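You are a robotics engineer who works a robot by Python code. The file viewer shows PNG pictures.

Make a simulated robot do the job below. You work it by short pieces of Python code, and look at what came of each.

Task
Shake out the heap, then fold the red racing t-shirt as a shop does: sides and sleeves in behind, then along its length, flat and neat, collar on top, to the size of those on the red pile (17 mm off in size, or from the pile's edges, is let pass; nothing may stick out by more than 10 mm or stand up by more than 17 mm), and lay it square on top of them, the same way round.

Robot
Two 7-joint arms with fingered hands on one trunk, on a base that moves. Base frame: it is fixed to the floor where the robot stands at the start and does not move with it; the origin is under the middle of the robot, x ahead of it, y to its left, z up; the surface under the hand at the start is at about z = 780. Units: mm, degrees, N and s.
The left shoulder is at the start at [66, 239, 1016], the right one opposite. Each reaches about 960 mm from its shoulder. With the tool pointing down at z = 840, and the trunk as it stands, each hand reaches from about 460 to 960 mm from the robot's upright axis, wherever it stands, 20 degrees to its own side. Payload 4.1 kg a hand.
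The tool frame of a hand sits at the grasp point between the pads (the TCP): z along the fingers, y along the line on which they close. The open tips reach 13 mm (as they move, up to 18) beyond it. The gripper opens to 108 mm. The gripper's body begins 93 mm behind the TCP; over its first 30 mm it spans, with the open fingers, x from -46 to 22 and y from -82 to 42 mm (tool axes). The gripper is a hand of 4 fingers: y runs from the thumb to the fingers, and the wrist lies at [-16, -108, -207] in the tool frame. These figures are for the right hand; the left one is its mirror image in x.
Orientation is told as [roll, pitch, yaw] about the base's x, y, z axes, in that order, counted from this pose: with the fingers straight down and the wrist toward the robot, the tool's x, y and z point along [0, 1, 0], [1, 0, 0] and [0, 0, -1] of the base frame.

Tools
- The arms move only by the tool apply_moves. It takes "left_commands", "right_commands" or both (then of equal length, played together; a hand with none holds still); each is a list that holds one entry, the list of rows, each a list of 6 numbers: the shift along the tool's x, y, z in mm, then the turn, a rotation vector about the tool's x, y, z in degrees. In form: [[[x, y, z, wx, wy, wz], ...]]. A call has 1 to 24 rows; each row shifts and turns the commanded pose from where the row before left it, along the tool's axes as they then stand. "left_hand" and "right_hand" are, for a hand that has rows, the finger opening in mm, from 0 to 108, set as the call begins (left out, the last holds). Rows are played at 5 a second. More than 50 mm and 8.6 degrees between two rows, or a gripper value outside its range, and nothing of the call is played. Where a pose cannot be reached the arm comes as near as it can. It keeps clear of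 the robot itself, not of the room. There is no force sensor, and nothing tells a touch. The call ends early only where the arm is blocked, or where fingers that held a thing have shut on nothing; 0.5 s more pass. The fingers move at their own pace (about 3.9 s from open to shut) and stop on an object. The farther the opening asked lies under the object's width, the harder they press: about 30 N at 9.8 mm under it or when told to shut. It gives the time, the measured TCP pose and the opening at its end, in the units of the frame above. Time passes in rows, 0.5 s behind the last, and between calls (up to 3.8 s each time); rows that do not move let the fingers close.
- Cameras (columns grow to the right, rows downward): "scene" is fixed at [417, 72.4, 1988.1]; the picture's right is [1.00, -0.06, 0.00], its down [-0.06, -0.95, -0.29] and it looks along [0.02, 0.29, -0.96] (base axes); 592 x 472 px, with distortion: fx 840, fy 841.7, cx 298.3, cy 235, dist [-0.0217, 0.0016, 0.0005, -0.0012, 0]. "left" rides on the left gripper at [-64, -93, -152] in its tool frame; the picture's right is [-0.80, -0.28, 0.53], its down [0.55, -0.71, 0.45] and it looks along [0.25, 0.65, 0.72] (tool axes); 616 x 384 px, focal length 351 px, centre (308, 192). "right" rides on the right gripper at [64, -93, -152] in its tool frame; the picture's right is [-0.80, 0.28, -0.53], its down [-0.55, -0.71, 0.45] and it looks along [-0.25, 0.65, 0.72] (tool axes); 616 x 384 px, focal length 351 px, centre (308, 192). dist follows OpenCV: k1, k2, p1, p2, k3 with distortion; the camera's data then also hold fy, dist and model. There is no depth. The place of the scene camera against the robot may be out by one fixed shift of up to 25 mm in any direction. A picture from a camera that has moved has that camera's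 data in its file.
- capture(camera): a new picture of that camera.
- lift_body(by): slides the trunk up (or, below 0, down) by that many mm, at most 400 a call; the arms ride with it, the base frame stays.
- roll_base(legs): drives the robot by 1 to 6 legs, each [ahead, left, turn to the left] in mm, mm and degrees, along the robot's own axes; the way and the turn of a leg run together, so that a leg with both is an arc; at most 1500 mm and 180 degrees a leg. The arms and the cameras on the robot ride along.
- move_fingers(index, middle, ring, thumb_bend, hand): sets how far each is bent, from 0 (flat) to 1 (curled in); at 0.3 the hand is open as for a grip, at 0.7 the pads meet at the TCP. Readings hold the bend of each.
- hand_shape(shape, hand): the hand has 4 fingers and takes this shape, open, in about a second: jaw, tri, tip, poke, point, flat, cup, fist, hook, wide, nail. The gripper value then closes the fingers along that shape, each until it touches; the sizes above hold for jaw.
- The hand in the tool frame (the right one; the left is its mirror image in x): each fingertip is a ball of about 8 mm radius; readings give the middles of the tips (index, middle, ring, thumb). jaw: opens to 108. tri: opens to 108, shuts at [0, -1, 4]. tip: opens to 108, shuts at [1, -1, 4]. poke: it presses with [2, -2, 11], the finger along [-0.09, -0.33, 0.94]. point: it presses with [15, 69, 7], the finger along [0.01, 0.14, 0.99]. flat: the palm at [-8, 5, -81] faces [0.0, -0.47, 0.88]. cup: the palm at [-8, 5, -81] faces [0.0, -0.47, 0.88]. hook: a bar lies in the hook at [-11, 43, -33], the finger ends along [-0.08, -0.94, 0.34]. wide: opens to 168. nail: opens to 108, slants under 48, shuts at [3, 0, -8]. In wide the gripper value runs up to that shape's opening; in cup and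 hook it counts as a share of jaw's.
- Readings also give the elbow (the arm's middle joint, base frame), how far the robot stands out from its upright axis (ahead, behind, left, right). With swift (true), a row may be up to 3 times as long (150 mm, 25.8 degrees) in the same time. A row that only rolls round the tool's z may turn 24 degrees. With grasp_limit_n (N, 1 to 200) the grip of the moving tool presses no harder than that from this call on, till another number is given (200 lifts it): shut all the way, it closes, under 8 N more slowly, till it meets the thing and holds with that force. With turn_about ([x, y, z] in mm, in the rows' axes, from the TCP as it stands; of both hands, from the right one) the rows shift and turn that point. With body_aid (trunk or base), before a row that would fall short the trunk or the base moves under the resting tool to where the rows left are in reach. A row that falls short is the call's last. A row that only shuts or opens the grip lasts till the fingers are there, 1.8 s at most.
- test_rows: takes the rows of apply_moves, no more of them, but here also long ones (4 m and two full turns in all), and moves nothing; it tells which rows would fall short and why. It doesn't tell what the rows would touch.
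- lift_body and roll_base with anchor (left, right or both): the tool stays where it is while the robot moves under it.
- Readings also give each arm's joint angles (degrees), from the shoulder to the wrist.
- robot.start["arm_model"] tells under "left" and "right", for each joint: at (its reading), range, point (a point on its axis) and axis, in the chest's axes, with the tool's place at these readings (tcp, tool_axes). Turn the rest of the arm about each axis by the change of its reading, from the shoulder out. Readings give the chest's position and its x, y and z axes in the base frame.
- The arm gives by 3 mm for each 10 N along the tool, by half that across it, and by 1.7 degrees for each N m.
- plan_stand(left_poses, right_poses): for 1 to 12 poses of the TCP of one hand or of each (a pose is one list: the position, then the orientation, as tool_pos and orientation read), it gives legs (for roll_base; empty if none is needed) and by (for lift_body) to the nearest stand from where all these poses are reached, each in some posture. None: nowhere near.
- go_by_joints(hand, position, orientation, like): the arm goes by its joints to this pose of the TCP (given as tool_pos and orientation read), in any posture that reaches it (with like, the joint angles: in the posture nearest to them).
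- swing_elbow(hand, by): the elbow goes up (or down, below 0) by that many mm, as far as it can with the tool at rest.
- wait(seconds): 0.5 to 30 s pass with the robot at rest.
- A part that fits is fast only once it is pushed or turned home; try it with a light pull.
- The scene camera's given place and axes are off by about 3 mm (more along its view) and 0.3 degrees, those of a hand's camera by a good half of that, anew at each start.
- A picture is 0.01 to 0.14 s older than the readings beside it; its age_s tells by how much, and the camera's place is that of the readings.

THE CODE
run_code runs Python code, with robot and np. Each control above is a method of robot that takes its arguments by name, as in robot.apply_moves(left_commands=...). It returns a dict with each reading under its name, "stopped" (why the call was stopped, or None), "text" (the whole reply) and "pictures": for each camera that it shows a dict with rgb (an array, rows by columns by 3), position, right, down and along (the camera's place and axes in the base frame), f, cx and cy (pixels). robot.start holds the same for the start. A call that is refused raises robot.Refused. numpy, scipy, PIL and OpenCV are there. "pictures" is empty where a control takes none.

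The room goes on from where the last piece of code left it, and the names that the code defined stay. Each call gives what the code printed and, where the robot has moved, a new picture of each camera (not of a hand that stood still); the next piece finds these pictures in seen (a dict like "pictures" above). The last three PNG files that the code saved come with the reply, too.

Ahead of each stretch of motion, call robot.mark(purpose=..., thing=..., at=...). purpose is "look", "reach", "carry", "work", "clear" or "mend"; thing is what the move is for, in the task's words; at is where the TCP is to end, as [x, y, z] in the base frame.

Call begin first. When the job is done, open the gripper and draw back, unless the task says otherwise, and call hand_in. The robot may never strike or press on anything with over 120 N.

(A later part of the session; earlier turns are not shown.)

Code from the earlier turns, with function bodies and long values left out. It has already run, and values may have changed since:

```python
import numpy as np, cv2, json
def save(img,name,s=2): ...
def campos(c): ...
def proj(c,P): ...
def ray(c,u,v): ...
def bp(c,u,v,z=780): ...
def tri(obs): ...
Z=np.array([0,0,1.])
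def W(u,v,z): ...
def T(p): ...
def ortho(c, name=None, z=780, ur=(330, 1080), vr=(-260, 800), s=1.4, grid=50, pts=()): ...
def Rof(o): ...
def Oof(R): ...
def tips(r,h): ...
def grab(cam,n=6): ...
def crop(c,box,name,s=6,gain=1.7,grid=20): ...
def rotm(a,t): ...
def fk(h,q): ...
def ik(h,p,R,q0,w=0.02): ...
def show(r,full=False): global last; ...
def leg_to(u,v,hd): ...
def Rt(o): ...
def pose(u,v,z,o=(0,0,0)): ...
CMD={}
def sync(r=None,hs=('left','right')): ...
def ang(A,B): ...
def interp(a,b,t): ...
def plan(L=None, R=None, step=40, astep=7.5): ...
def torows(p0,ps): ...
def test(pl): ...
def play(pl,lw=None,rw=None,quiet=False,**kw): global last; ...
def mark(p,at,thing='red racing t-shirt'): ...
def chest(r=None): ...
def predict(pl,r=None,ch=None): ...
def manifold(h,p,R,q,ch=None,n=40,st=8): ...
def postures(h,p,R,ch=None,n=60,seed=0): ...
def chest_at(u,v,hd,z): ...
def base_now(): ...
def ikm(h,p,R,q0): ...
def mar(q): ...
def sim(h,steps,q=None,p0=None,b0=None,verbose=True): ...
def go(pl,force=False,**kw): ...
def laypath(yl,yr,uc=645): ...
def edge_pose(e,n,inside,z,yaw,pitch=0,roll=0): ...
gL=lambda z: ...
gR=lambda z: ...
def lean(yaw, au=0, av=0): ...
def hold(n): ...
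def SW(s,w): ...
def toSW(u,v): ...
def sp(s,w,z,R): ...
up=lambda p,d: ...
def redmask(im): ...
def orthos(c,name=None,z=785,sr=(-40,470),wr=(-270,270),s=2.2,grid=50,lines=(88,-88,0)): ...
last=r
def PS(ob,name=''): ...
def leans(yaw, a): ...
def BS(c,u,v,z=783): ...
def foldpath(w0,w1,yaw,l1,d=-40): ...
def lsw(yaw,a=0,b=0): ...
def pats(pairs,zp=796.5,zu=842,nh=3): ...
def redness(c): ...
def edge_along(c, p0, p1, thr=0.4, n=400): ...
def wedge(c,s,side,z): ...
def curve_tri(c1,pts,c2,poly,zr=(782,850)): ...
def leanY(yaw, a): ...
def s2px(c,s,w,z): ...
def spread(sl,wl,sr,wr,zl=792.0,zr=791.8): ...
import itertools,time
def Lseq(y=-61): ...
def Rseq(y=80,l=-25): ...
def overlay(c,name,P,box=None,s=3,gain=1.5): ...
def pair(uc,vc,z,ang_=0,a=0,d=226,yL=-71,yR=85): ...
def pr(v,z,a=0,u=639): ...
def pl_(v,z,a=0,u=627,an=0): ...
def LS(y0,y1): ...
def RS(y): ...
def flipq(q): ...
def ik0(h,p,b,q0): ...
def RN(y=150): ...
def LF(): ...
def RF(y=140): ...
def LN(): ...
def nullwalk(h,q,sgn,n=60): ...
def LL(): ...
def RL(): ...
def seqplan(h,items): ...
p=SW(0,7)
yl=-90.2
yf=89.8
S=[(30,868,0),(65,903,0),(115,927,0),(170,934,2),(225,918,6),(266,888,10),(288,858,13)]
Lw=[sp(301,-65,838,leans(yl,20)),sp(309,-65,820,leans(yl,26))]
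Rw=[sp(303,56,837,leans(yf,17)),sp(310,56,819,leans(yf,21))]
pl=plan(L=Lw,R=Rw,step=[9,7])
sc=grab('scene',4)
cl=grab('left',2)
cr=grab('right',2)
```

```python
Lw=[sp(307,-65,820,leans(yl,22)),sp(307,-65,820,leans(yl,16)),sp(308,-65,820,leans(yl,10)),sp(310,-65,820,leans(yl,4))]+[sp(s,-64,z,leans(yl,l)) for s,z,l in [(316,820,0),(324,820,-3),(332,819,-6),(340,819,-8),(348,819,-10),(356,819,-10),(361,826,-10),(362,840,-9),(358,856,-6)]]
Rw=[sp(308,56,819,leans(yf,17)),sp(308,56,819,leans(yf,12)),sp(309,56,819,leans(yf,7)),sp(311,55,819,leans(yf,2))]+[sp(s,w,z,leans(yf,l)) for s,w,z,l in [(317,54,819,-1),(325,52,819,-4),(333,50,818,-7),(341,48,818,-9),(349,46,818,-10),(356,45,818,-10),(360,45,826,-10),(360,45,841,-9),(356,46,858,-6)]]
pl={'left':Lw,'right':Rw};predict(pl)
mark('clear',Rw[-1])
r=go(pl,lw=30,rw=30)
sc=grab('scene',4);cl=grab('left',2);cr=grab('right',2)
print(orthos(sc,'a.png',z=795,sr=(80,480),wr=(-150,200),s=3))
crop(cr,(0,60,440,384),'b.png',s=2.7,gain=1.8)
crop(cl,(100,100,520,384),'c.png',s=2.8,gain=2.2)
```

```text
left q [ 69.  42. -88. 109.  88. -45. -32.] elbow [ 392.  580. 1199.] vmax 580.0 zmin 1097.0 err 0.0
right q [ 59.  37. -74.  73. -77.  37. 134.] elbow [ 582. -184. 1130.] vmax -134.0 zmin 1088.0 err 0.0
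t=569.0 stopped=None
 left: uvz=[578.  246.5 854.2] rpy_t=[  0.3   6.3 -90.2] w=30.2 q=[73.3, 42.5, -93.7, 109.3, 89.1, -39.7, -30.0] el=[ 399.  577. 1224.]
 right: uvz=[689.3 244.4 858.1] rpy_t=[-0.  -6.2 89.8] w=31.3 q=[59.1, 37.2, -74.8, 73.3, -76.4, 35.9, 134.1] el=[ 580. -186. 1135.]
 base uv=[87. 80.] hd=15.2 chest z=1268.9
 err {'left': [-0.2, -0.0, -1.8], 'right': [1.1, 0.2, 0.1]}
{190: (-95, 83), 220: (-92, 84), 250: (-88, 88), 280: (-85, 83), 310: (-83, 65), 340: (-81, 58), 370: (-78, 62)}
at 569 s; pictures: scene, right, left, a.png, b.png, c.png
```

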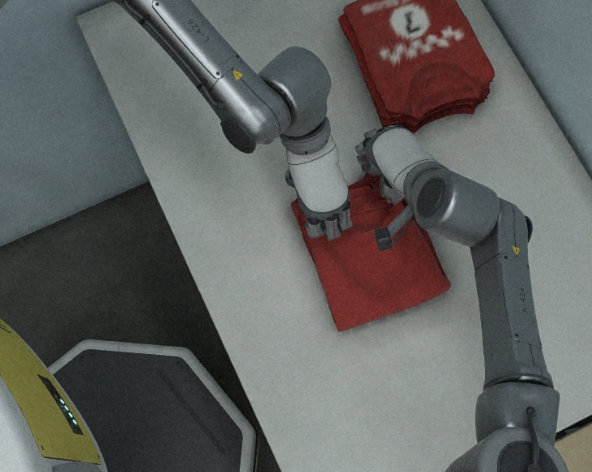

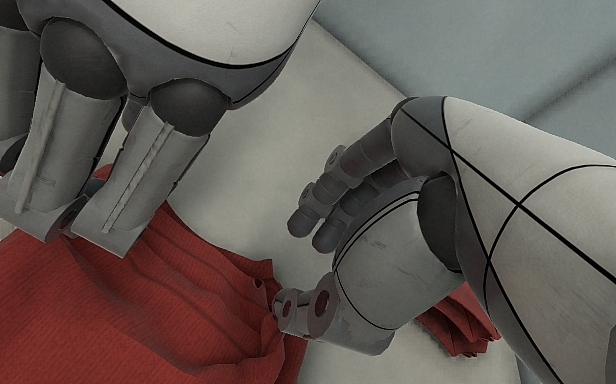

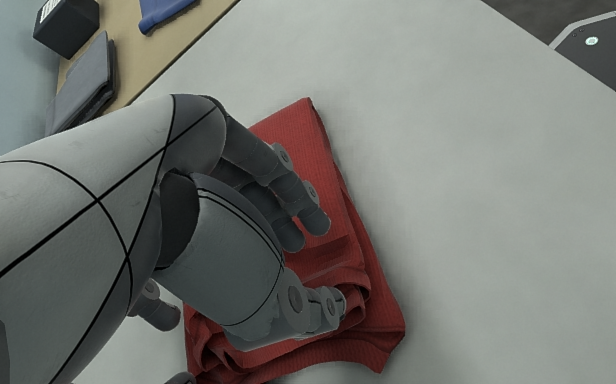

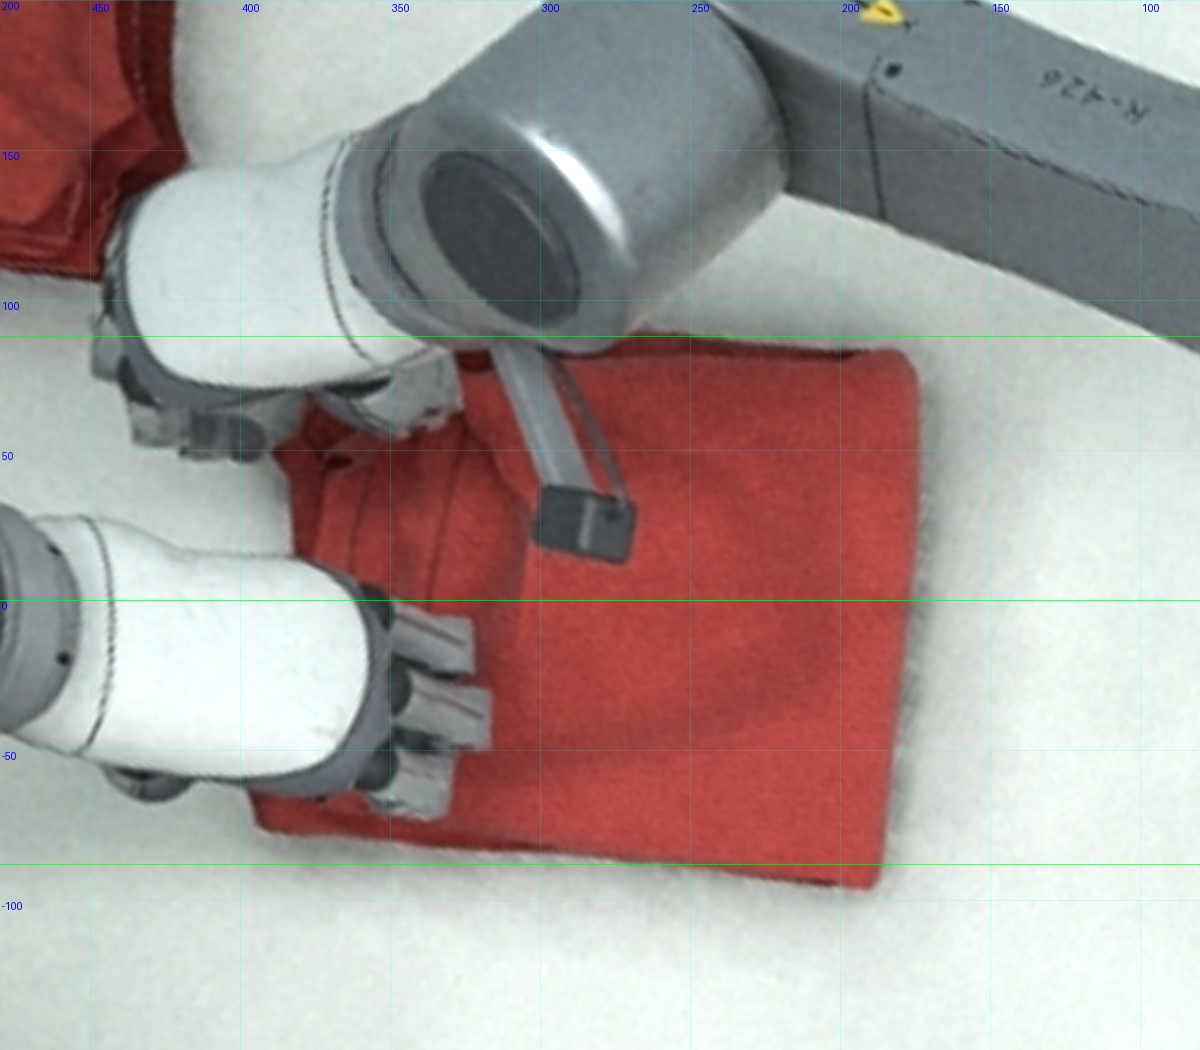

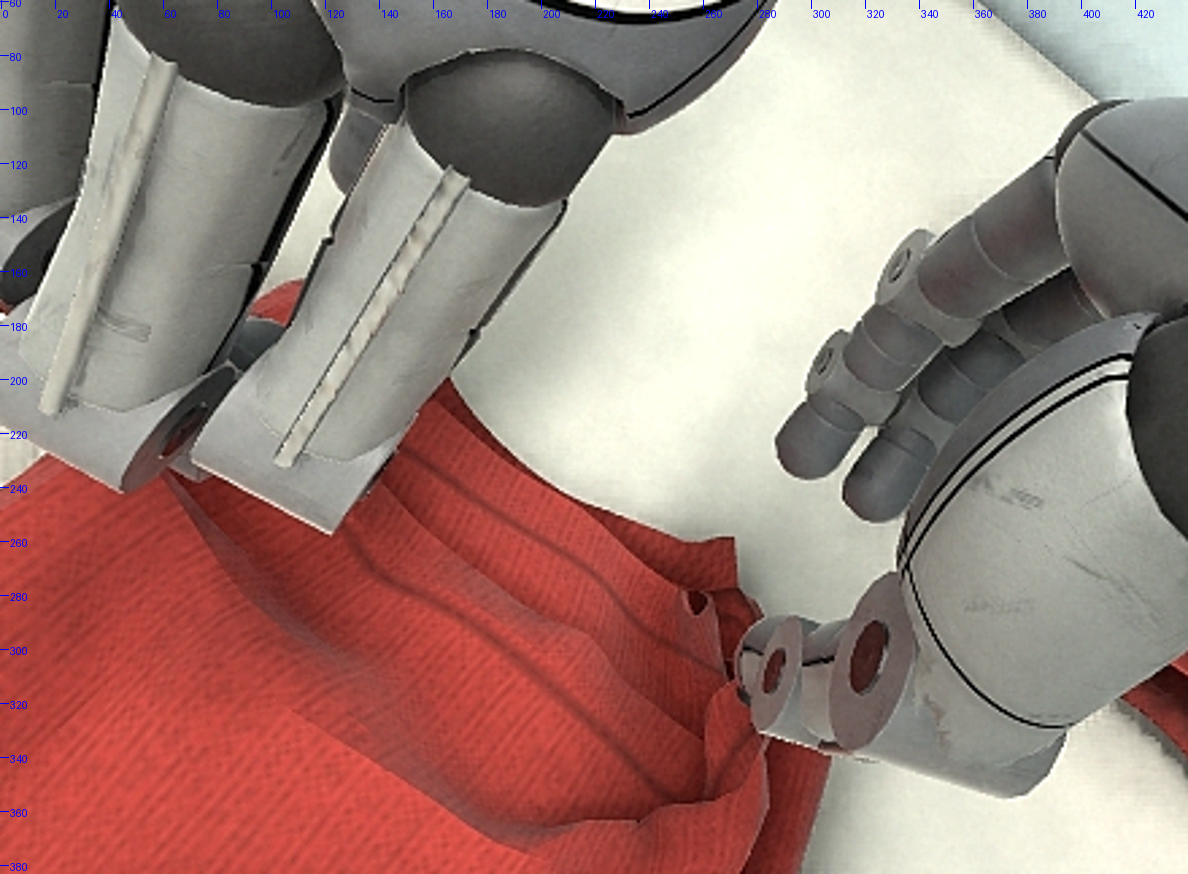

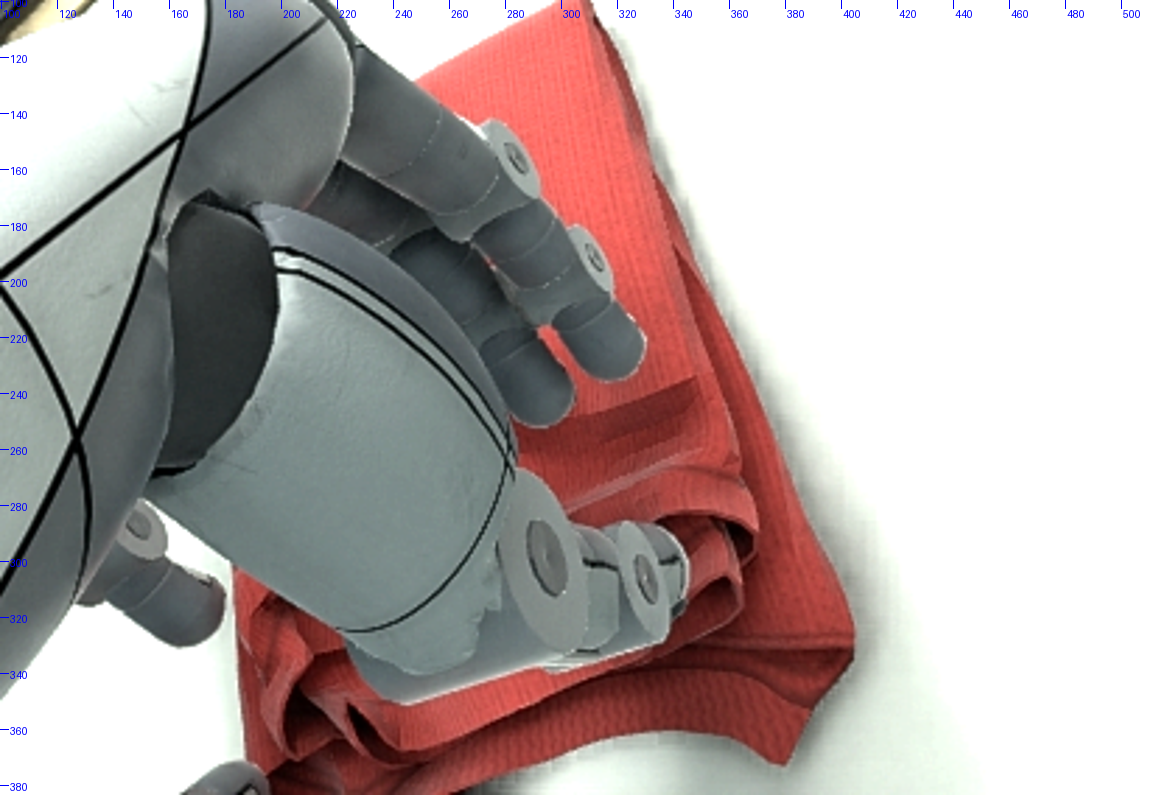

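```python
c0=SW(180,-7);SA=-5.0;SO=np.array([0.,0.]);SO=c0-SW(180,0);yl=-95;yf=85
print(orthos(sc,'a.png',z=800,sr=(130,460),wr=(-130,150),s=3.5,grid=25))
orthos(cr,'b.png',z=810,sr=(250,440),wr=(-130,150),s=3.5,grid=25)
orthos(cl,'c.png',z=810,sr=(130,460),wr=(-130,150),s=3.5,grid=25)
PS([(sc,339,330),(cl,309,97)],'fold near corner')
PS([(sc,292,205),(cl,404,334)],'near shoulder')
PS([(sc,364,176),(cr,271,258)],'far tip')
```

```text
{190: (-90, 88), 220: (-89, 86), 250: (-87, 87), 280: (-86, 84), 310: (-88, 51), 340: (-87, 49), 370: (-88, 49)}
fold near corner [181.6 -89.3] [545.8  77.7 797.3] [[-0.9, 0.5], [-1.5, 0.9]]
near shoulder [389.2 -83.2] [570.  284.  778.7] [[0.1, -0.1], [0.2, -0.2]]
far tip [381.8  31. ] [683.1 266.7 817.2] [[1.3, -0.3], [-2.5, -1.8]]
at 569 s; pictures: a.png, b.png, c.png
```

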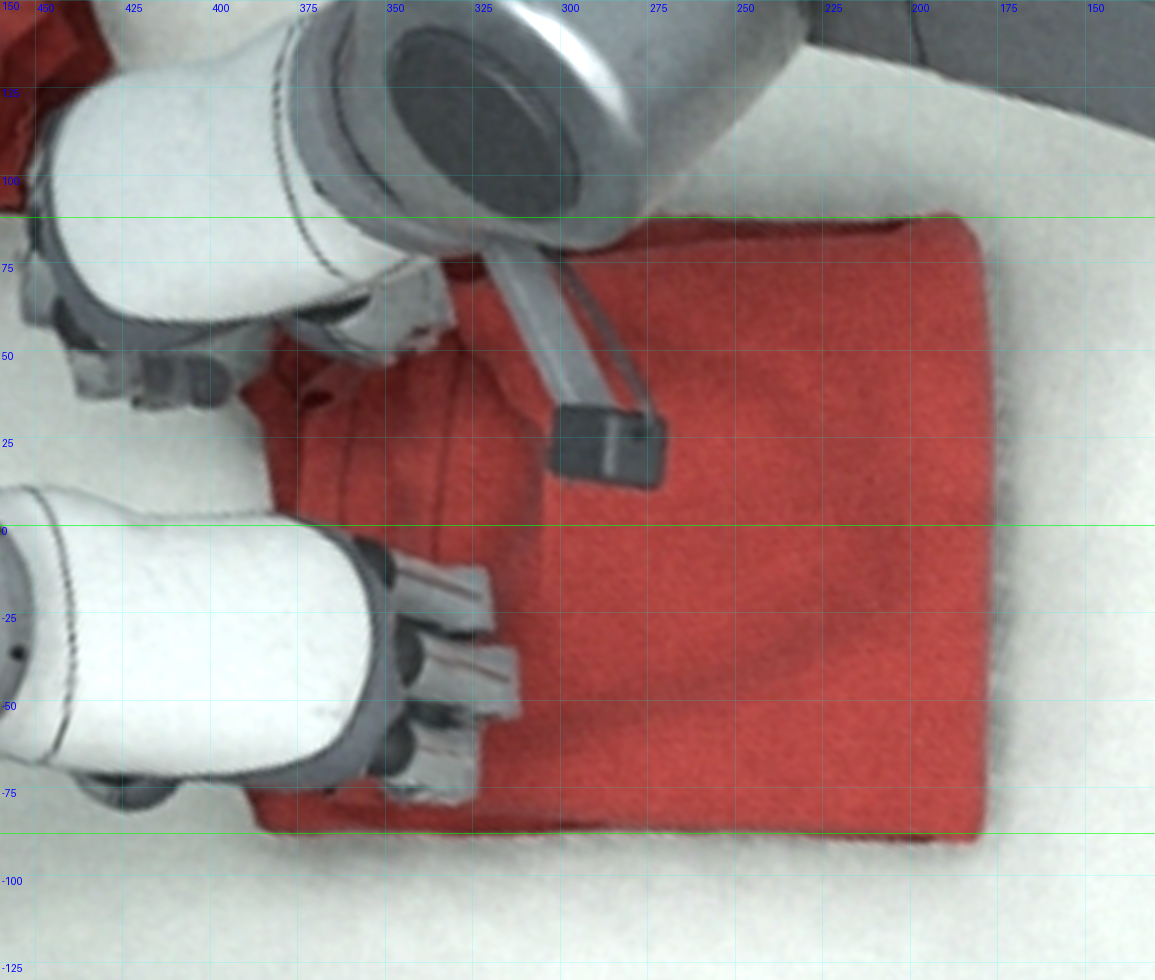

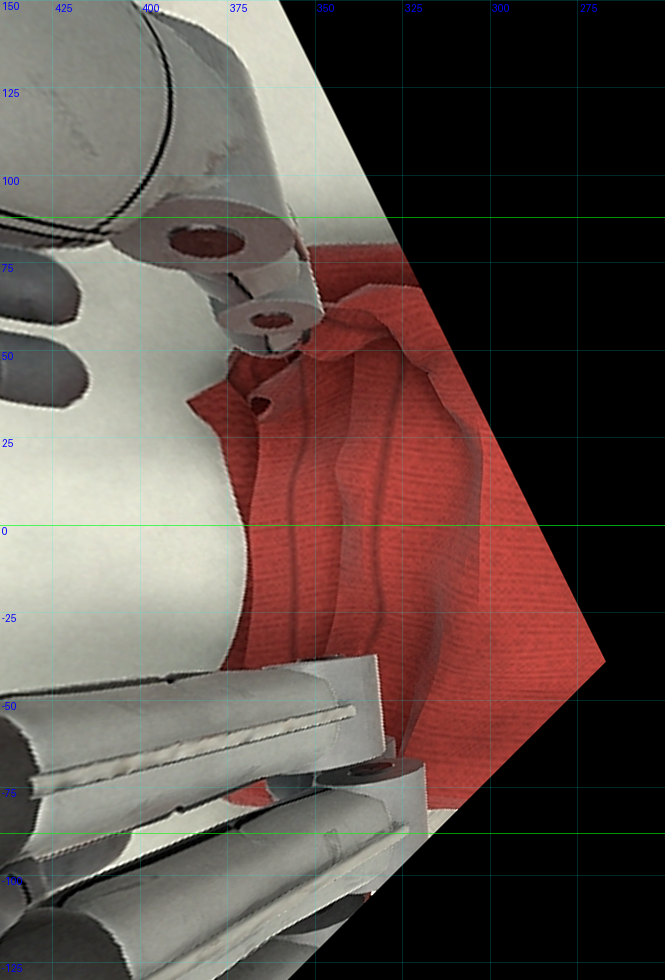

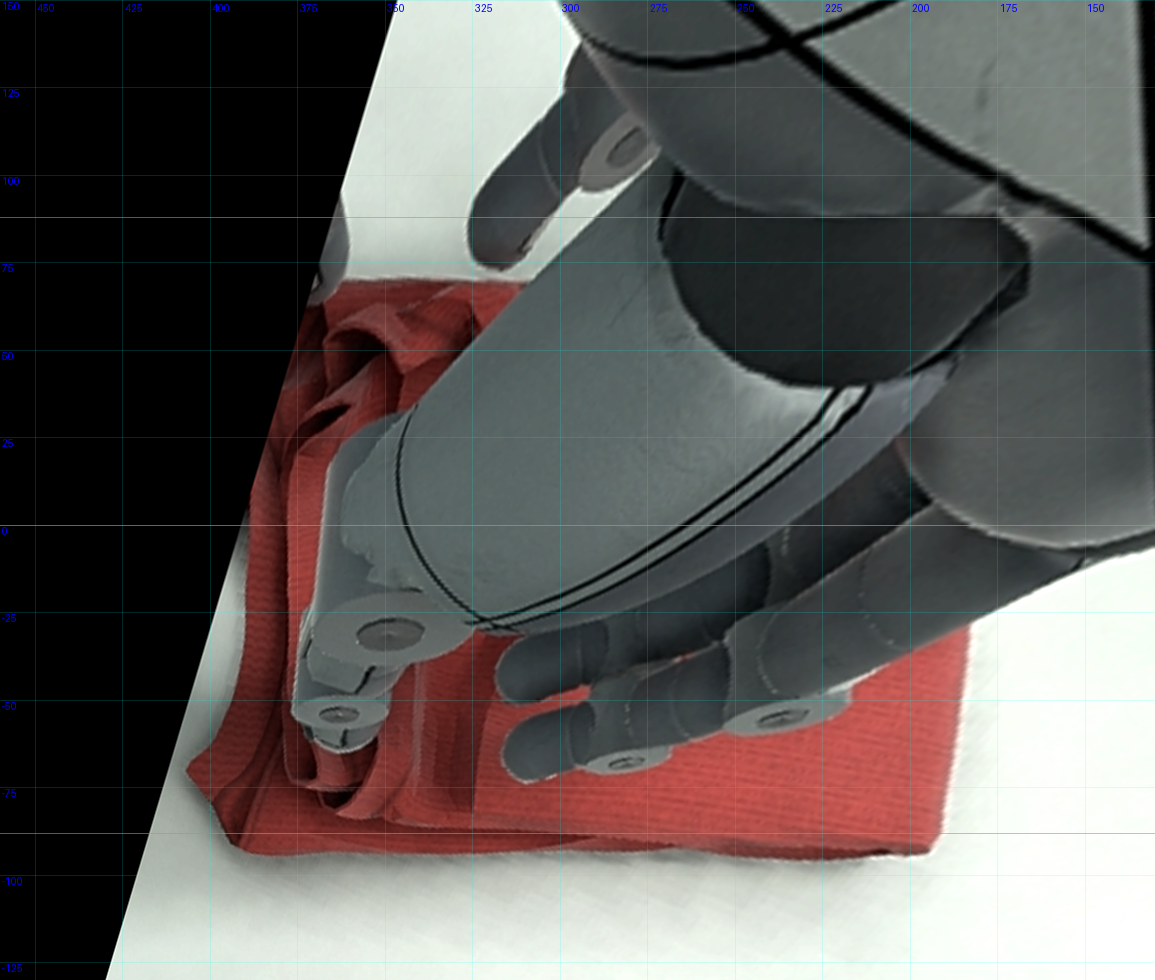

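```python
pl=pats([((362,-66),(340,38)),((370,-24),(322,62))],zp=797,zu=846)
predict(pl)
mark('work',pl['right'][-3])
r=go(pl,lw=14,rw=14)
pl=pats([((290,-72),(258,60)),((214,-68),(186,46))],zp=796,zu=838)
predict(pl)
mark('work',pl['right'][-3])
r=go(pl)
sc=grab('scene',4);cl=grab('left',2);cr=grab('right',2)
print(orthos(sc,'a.png',z=800,sr=(130,460),wr=(-130,150),s=3.5,grid=25))
crop(cr,(60,0,500,384),'b.png',s=2.7,gain=1.8)
```

```text
left q [ 68.  36. -82.  88. 111. -53. -59.] elbow [ 411.  549. 1182.] vmax 576.0 zmin 1155.0 err 0.0
right q [ 58.  38. -75.  69. -74.  40. 135.] elbow [ 581. -196. 1132.] vmax -177.0 zmin 1104.0 err 0.0
t=574.3 stopped=None
 left: uvz=[627.  260.4 838.1] rpy_t=[ -3.9   0.3 -94.8] w=15.1 q=[69.7, 36.8, -84.6, 88.9, 112.0, -50.7, -58.5] el=[ 411.  550. 1191.]
 right: uvz=[709.7 204.  840.3] rpy_t=[ 3.8 -2.2 85. ] w=12.2 q=[58.5, 39.1, -75.5, 69.9, -73.8, 38.9, 134.9] el=[ 578. -199. 1136.]
 base uv=[87. 80.] hd=15.2 chest z=1267.8
 err {'left': [-0.3, 0.7, -1.9], 'right': [0.9, -0.4, 0.3]}
left q [ 73.  26. -93.  99.  96. -38. -32.] elbow [ 451.  482. 1182.] vmax 546.0 zmin 1158.0 err 0.0
right q [ 49.  55. -72.  83. -71.  38. 127.] elbow [ 538. -315. 1141.] vmax -216.0 zmin 1108.0 err 0.0
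t=577.4 stopped=stopped in row 14 (right hand): the held thing left the tool; the commanded pose is now the measured one
 left: uvz=[571.  148.5 832.7] rpy_t=[ -4.    0.5 -94.8] w=15.5 q=[72.8, 30.5, -92.8, 101.0, 97.9, -38.5, -35.7] el=[ 436.  512. 1192.]
 right: uvz=[693.  107.3 834.4] rpy_t=[ 3.8 -2.4 85. ] w=12.2 q=[51.7, 50.9, -73.3, 80.0, -72.0, 38.1, 129.7] el=[ 550. -284. 1140.]
 base uv=[87. 80.] hd=15.2 chest z=1268.8
{190: (-90, 85), 220: (-89, 56), 250: (-87, 46), 280: (-88, 53), 310: (-89, 87), 340: (-88, 87), 370: (-87, 81)}
at 577 s; pictures: scene, right, left, a.png, b.png
```

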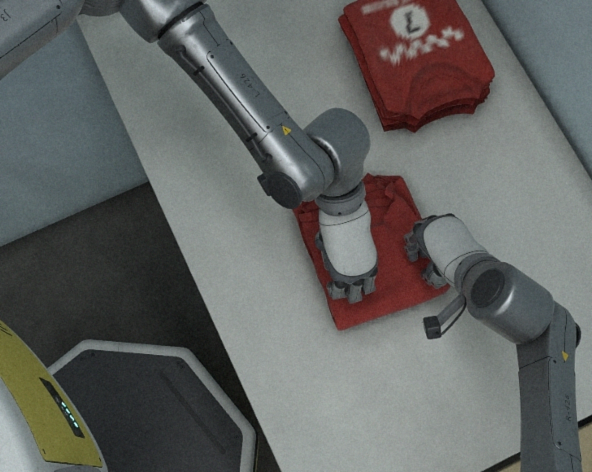

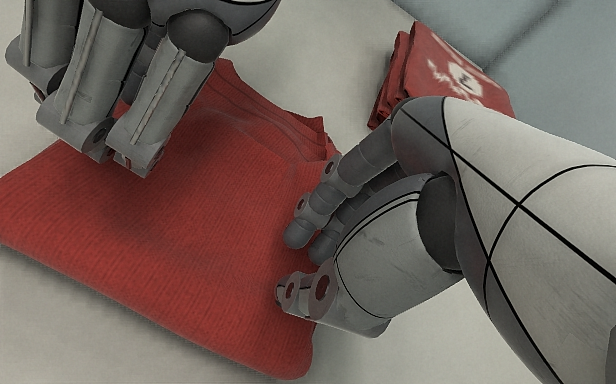

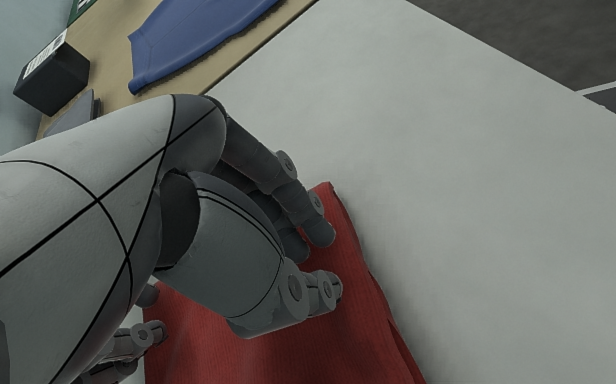

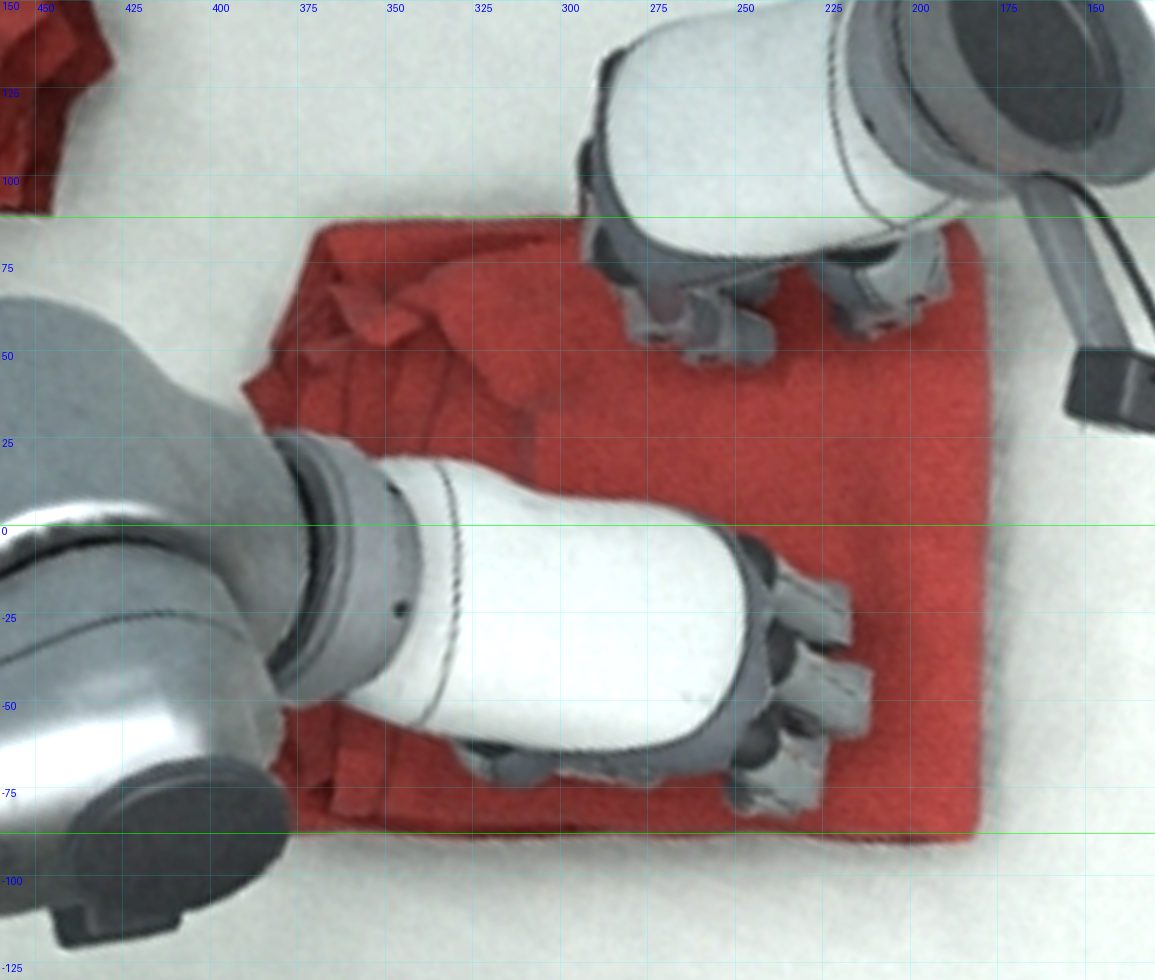

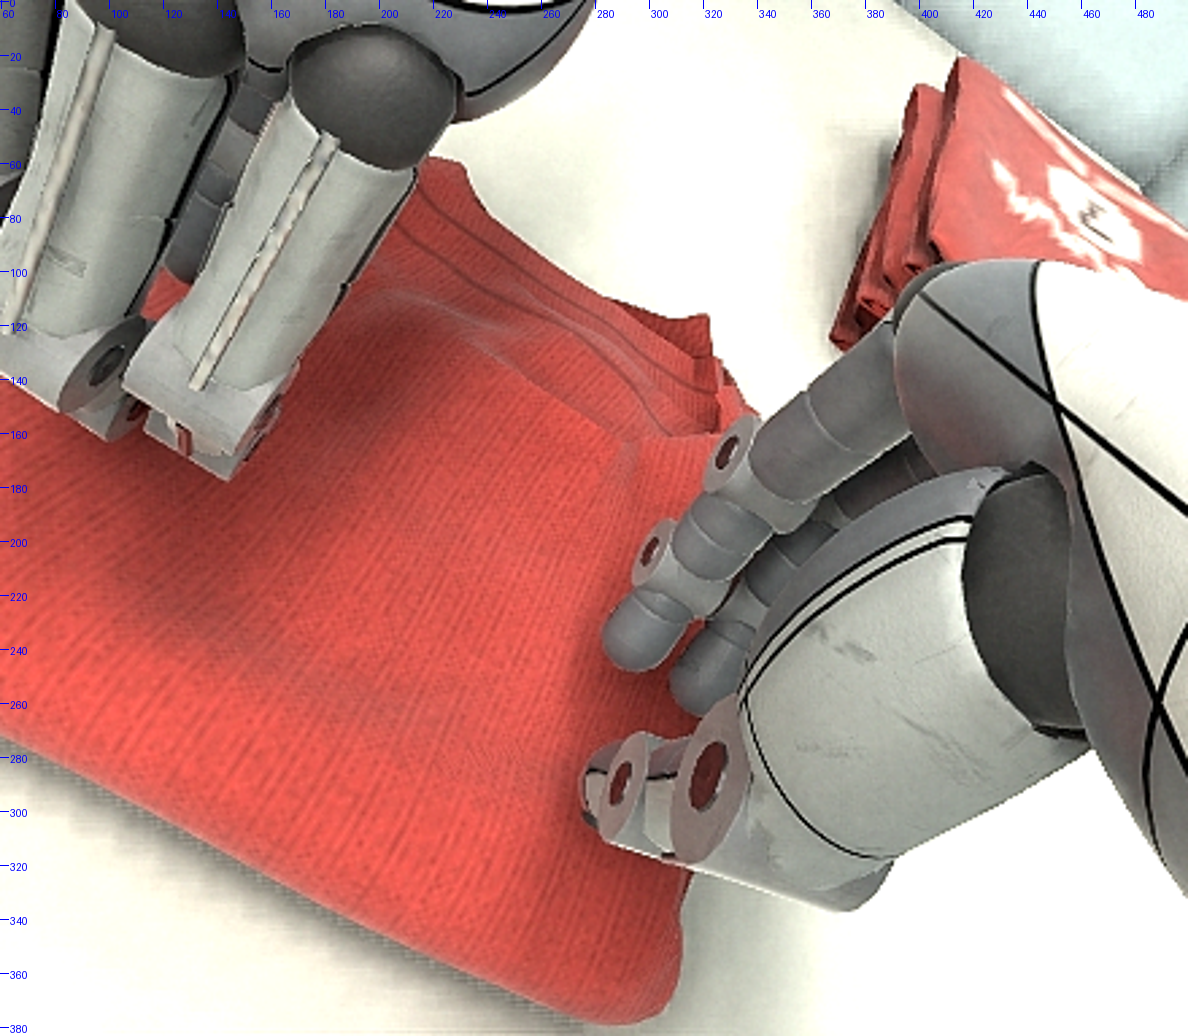

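```python
pl=pats([((213,-70),(181,48))],zp=795.5,zu=838)
mark('work',pl['right'][-3])
r=go(pl,lw=20,rw=20)
sc=grab('scene',4);cl=grab('left',2);cr=grab('right',2)
print(orthos(sc,'a.png',z=800,sr=(130,460),wr=(-130,150),s=3.5,grid=25))
crop(cr,(0,0,500,384),'b.png',s=2.4,gain=1.8)
```

```text
t=580.7 stopped=None
 left: uvz=[567.1 109.3 832.5] rpy_t=[ -3.7  -0.3 -94.9] w=22.3 q=[73.1, 26.2, -93.1, 100.2, 94.5, -37.2, -30.8] el=[ 446.  486. 1185.]
 right: uvz=[682.   67.2 832.2] rpy_t=[ 4.  -1.8 85. ] w=19.1 q=[48.8, 55.8, -72.5, 83.7, -70.8, 38.1, 127.2] el=[ 533. -317. 1146.]
 base uv=[87. 80.] hd=15.2 chest z=1268.8
 err {'left': [-0.6, 2.0, 0.5], 'right': [-0.5, 2.0, 0.2]}
{190: (-90, 65), 220: (-90, 38), 250: (-88, 65), 280: (-88, 87), 310: (-89, 87), 340: (-81, 87), 370: (49, 81)}
at 581 s; pictures: scene, right, left, a.png, b.png
```

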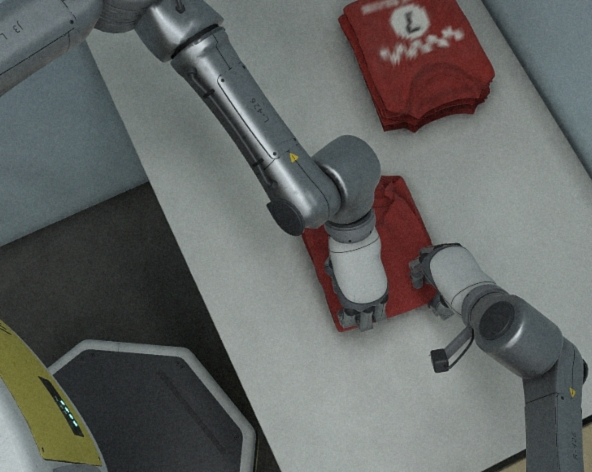

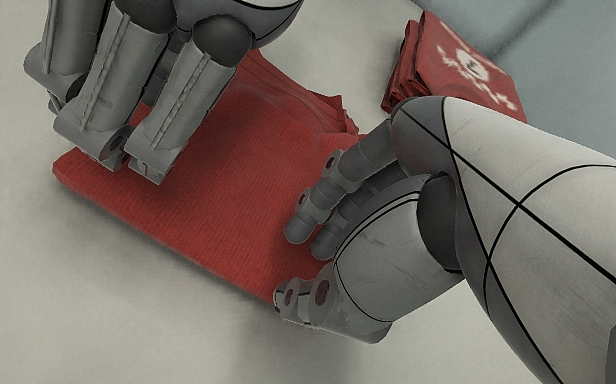

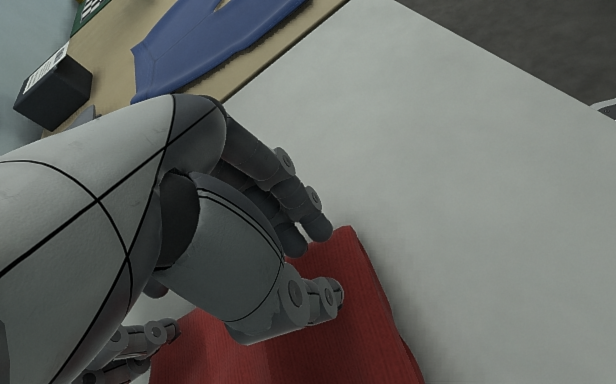

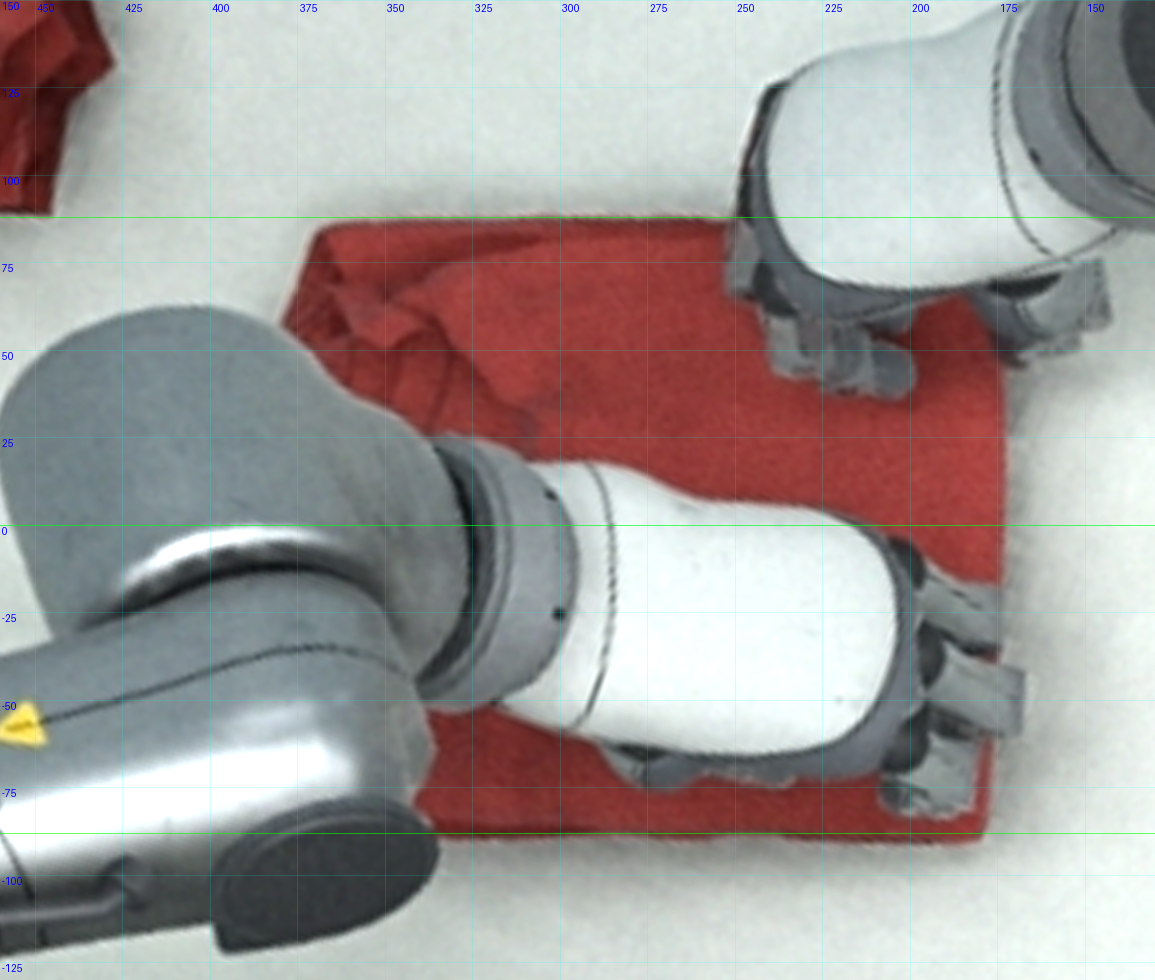

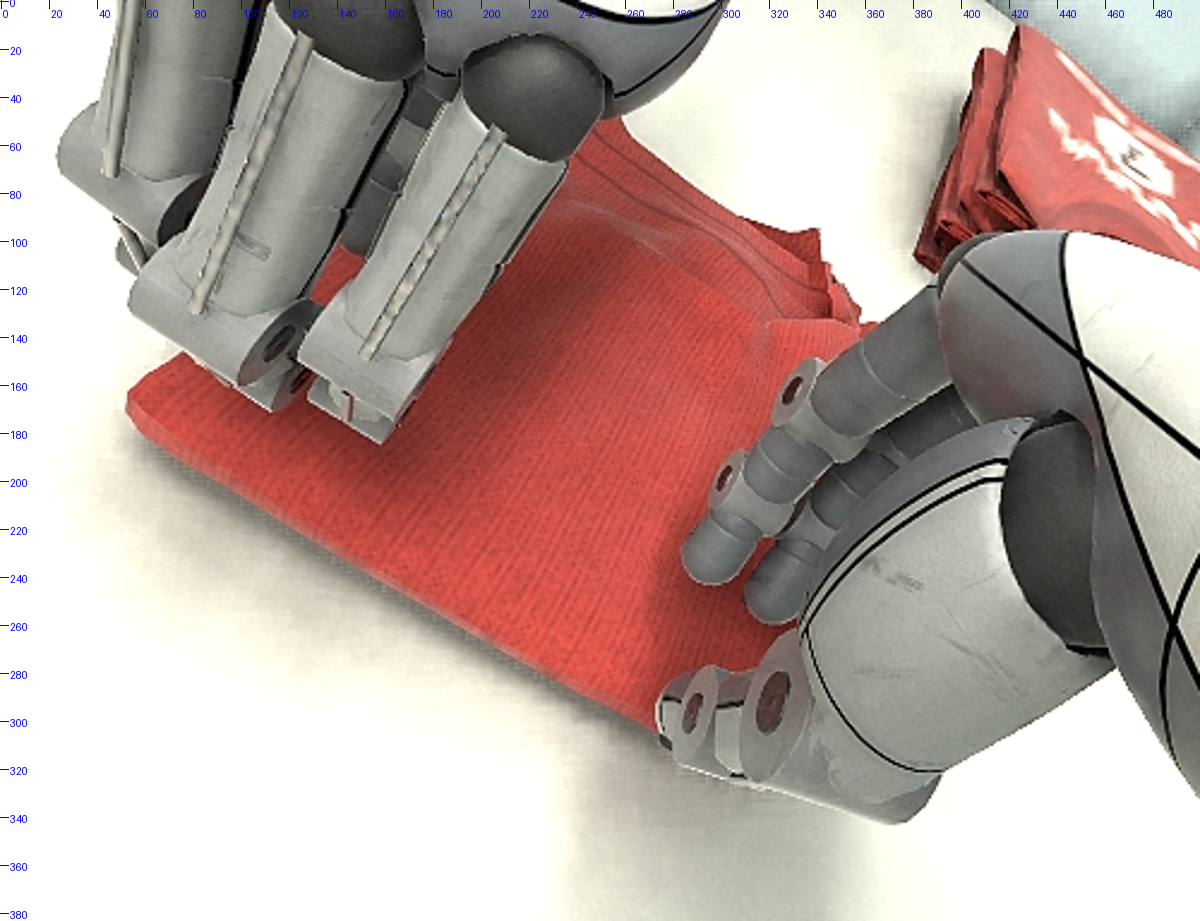

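```python
YP=-93.7
def pp(v,z,a=0,du=0): return pose(843+ (v-305)*0.0647+du,v,z,lean(YP,0,a))
GP=sp(190,-2,794,leans(yl,-10))
path=[pp(320,1075,0),pp(335,1030,10),pp(420,975,12),pp(480,915,8),pp(515,865,4),pp(535,868,-8),pp(535,900,-8)]
out=[]
for b in itertools.product((110,),(170,210,250,290),(-10,0,10),(1163,1220,1268)):
    q0=np.array([85,25,-92,95,95,-40,-25.])
    p0=pp(320,1075,0);c,A=chest_at(*b)
    q1,r1=sim('left',[(GP,None),(pose(640,170,1060,lean(yl)),None),(p0,b)]+[(p,None) for p in path],verbose=False)
    r1=np.array(r1)[2:]
    out.append((b,r1[:,0].max().round(),r1[:,1].max().round(),r1[:,2].min().round(),q1.round()))
for o in out:
    if o[1]<3: print(*o)
```

```text
(110, 170, -10, 1163) 0.0 627.0 27.0 [ 69.  66. -69.  59. 122. -80. -81.]
(110, 170, -10, 1220) 0.0 623.0 28.0 [ 65.  63. -69.  56. 121. -77. -84.]
(110, 170, -10, 1268) 0.0 615.0 29.0 [ 62.  59. -68.  51. 120. -75. -88.]
(110, 170, 0, 1163) 0.0 597.0 20.0 [ 73.  45. -58.  42. 109. -89. -84.]
(110, 210, -10, 1163) 0.0 661.0 29.0 [ 70.  66. -70.  65. 121. -77. -75.]
(110, 210, -10, 1220) 0.0 654.0 30.0 [ 66.  63. -70.  62. 120. -73. -79.]
(110, 210, -10, 1268) 0.0 646.0 31.0 [ 63.  59. -70.  57. 119. -71. -82.]
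(110, 210, 0, 1163) 0.0 629.0 31.0 [ 77.  47. -69.  49. 117. -82. -79.]
(110, 210, 0, 1220) 0.0 623.0 21.0 [ 71.  43. -62.  45. 110. -82. -82.]
(110, 250, -10, 1163) 0.0 693.0 30.0 [ 71.  65. -71.  69. 120. -74. -70.]
(110, 250, -10, 1220) 0.0 684.0 31.0 [ 67.  61. -71.  66. 119. -70. -73.]
(110, 250, -10, 1268) 0.0 675.0 33.0 [ 64.  58. -71.  62. 118. -68. -77.]
(110, 250, 0, 1163) 0.0 660.0 35.0 [ 77.  46. -70.  54. 117. -79. -74.]
(110, 250, 0, 1220) 0.0 651.0 35.0 [ 73.  43. -70.  50. 116. -76. -78.]
(110, 250, 0, 1268) 2.0 641.0 19.0 [ 62.  33. -41.  45.  88. -86. -79.]
(110, 290, -10, 1163) 0.0 721.0 32.0 [ 72.  63. -72.  72. 119. -71. -66.]
(110, 290, -10, 1220) 0.0 713.0 34.0 [ 68.  60. -72.  69. 118. -68. -69.]
(110, 290, -10, 1268) 0.0 702.0 35.0 [ 65.  56. -72.  65. 117. -66. -72.]
(110, 290, 0, 1163) 0.0 690.0 36.0 [ 78.  44. -71.  57. 117. -77. -70.]
(110, 290, 0, 1220) 0.0 678.0 37.0 [ 74.  41. -71.  53. 115. -74. -73.]
(110, 290, 0, 1268) 0.0 666.0 29.0 [ 71.  37. -70.  48. 113. -72. -77.]
at 581 s; pictures: none, as the robot has not moved
```

```python
GP=sp(184,-2,794,leans(yl,-8))
mark('reach',GP)
r=robot.roll_base(legs=[leg_to(100,190,-10)],anchor='left');show(r);sync()
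r=go(plan(L=[sp(196,-30,842,leans(yl,-4)),up(GP,38)],step=22),lw=33)
sc=grab('scene',4);cl=grab('left',2);cr=grab('right',2)
overlay(cl,'a.png',tips(last,'left')-Z*44,box=(150,130,500,384),s=3,gain=2.0)
overlay(cr,'b.png',tips(last,'left')-Z*44,s=2,gain=1.6)
```

```text
t=585.2 stopped=None
 left: uvz=[565.8 112.  832.1] rpy_t=[ -3.9   0.1 -94.7] w=22.3 q=[63.0, 43.5, -93.3, 115.9, 59.5, -32.9, 8.6] el=[ 568.  536. 1166.]
 right: uvz=[632.2 -72.8 832.5] rpy_t=[ 3.9 -1.7 59.9] w=19.1 q=[48.8, 55.7, -72.5, 83.7, -70.8, 38.1, 127.3] el=[ 335. -359. 1146.]
 base uv=[ 94. 194.] hd=-9.9 chest z=1268.6
t=586.7 stopped=None
 left: uvz=[632.8  71.7 831.9] rpy_t=[ -0.1   8.1 -95.1] w=33.1 q=[71.3, 34.2, -94.5, 102.6, 69.4, -38.3, 2.9] el=[ 594.  460. 1190.]
 right: uvz=[632.3 -73.2 832.3] rpy_t=[ 3.9 -1.8 59.9] w=19.1 q=[48.8, 55.8, -72.6, 83.8, -70.9, 38.0, 127.4] el=[ 335. -359. 1146.]
 base uv=[ 94. 194.] hd=-9.9 chest z=1268.6
 err {'left': [-0.2, -0.8, -0.1]}
at 587 s; pictures: scene, right, left, a.png, b.png
```

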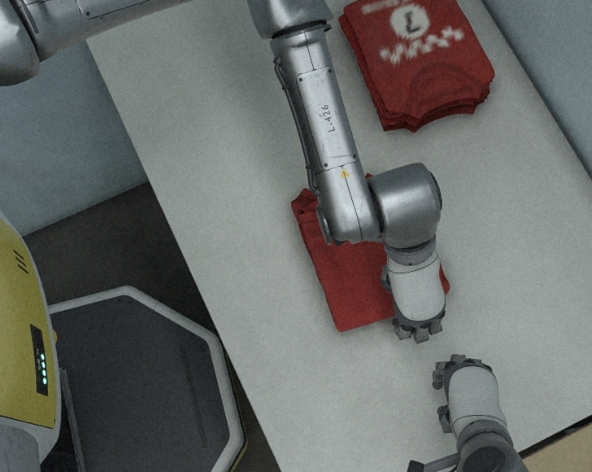

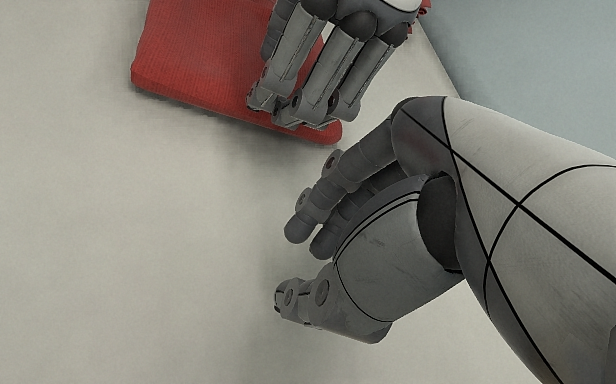

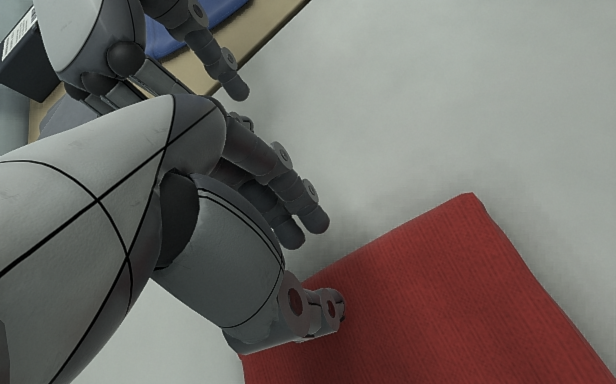

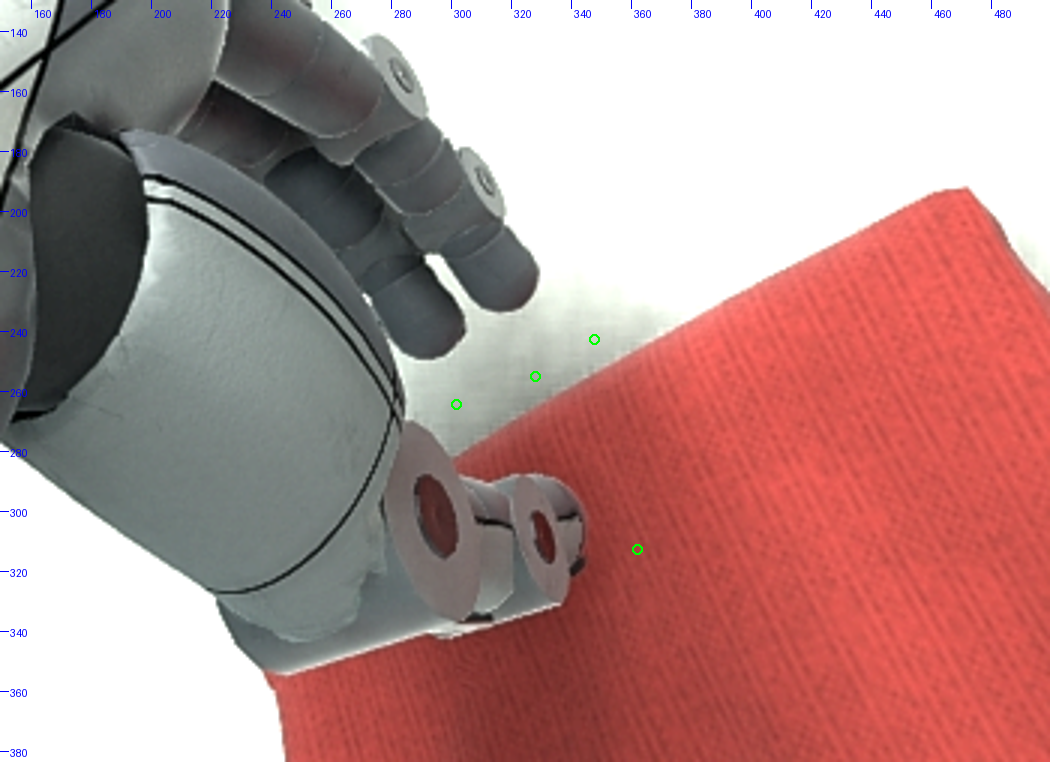

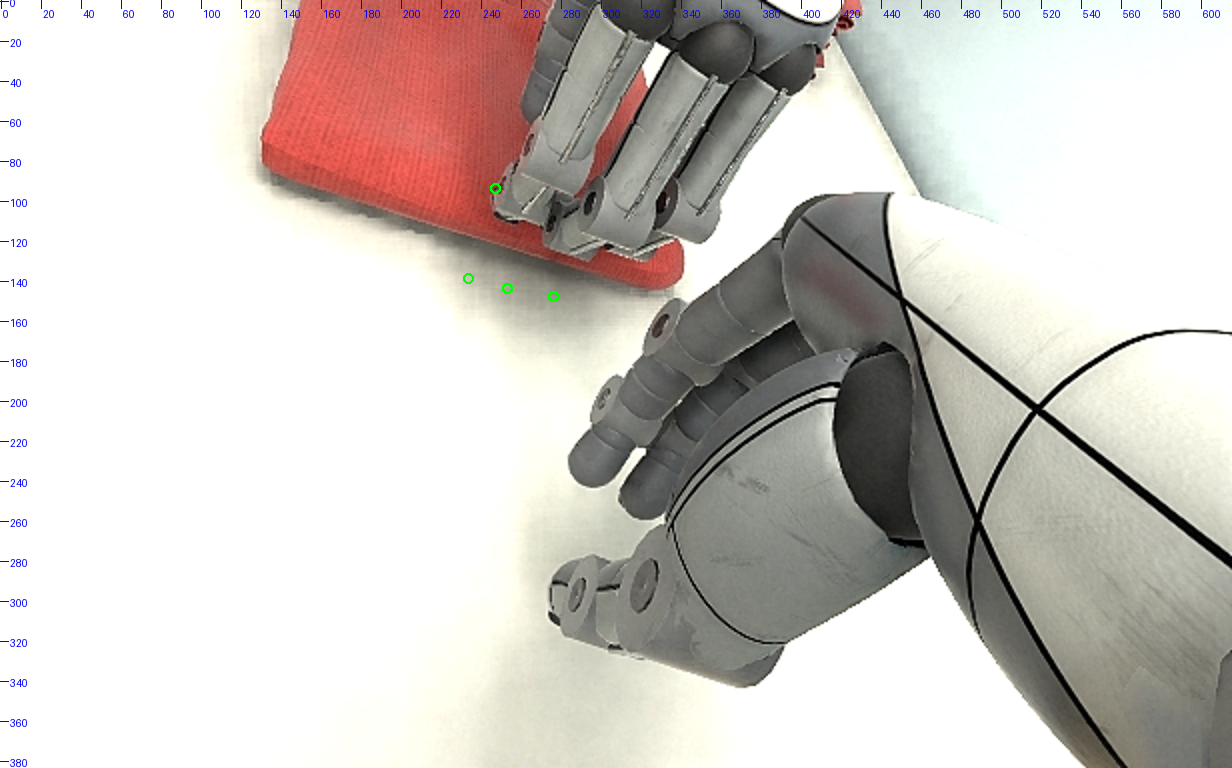

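```python
mark('reach',GP)
go(plan(L=[up(GP,12),GP],step=[14,4]),quiet=True)
play({'left':[GP]*8},lw=0,quiet=True)
mark('carry',sp(190,-2,840,leans(yl,-8)))
r=go(plan(L=[sp(184,-2,808,leans(yl,-8)),sp(190,-2,840,leans(yl,-8))],step=[7,11]))
sc=grab('scene',3);cl=grab('left',2);cr=grab('right',2)
crop(cr,(100,0,450,200),'a.png',s=3.5,gain=1.8)
crop(cl,(150,130,616,384),'b.png',s=2.6,gain=2.0)
print(last['left_fingertips'])
```

```text
t=594.5 stopped=None
 left: uvz=[633.1  78.4 839.8] rpy_t=[  0.1   8.  -95.1] w=0.0 q=[71.8, 35.6, -94.6, 104.1, 69.4, -38.3, 3.2] el=[ 594.  467. 1197.]
 right: uvz=[632.1 -73.2 832.4] rpy_t=[ 4.  -1.8 59.9] w=19.1 q=[48.8, 55.7, -72.5, 83.7, -70.8, 38.0, 127.3] el=[ 335. -359. 1146.]
 base uv=[ 94. 194.] hd=-9.9 chest z=1268.9
 err {'left': [-0.4, -0.1, -0.2]}
[[-8.8, 4.4, 5.1], [5.6, 5.9, 5.2], [26.9, 1.1, 0.7], [0.4, -10.6, 3.7]]
at 595 s; pictures: scene, left, a.png, b.png
```

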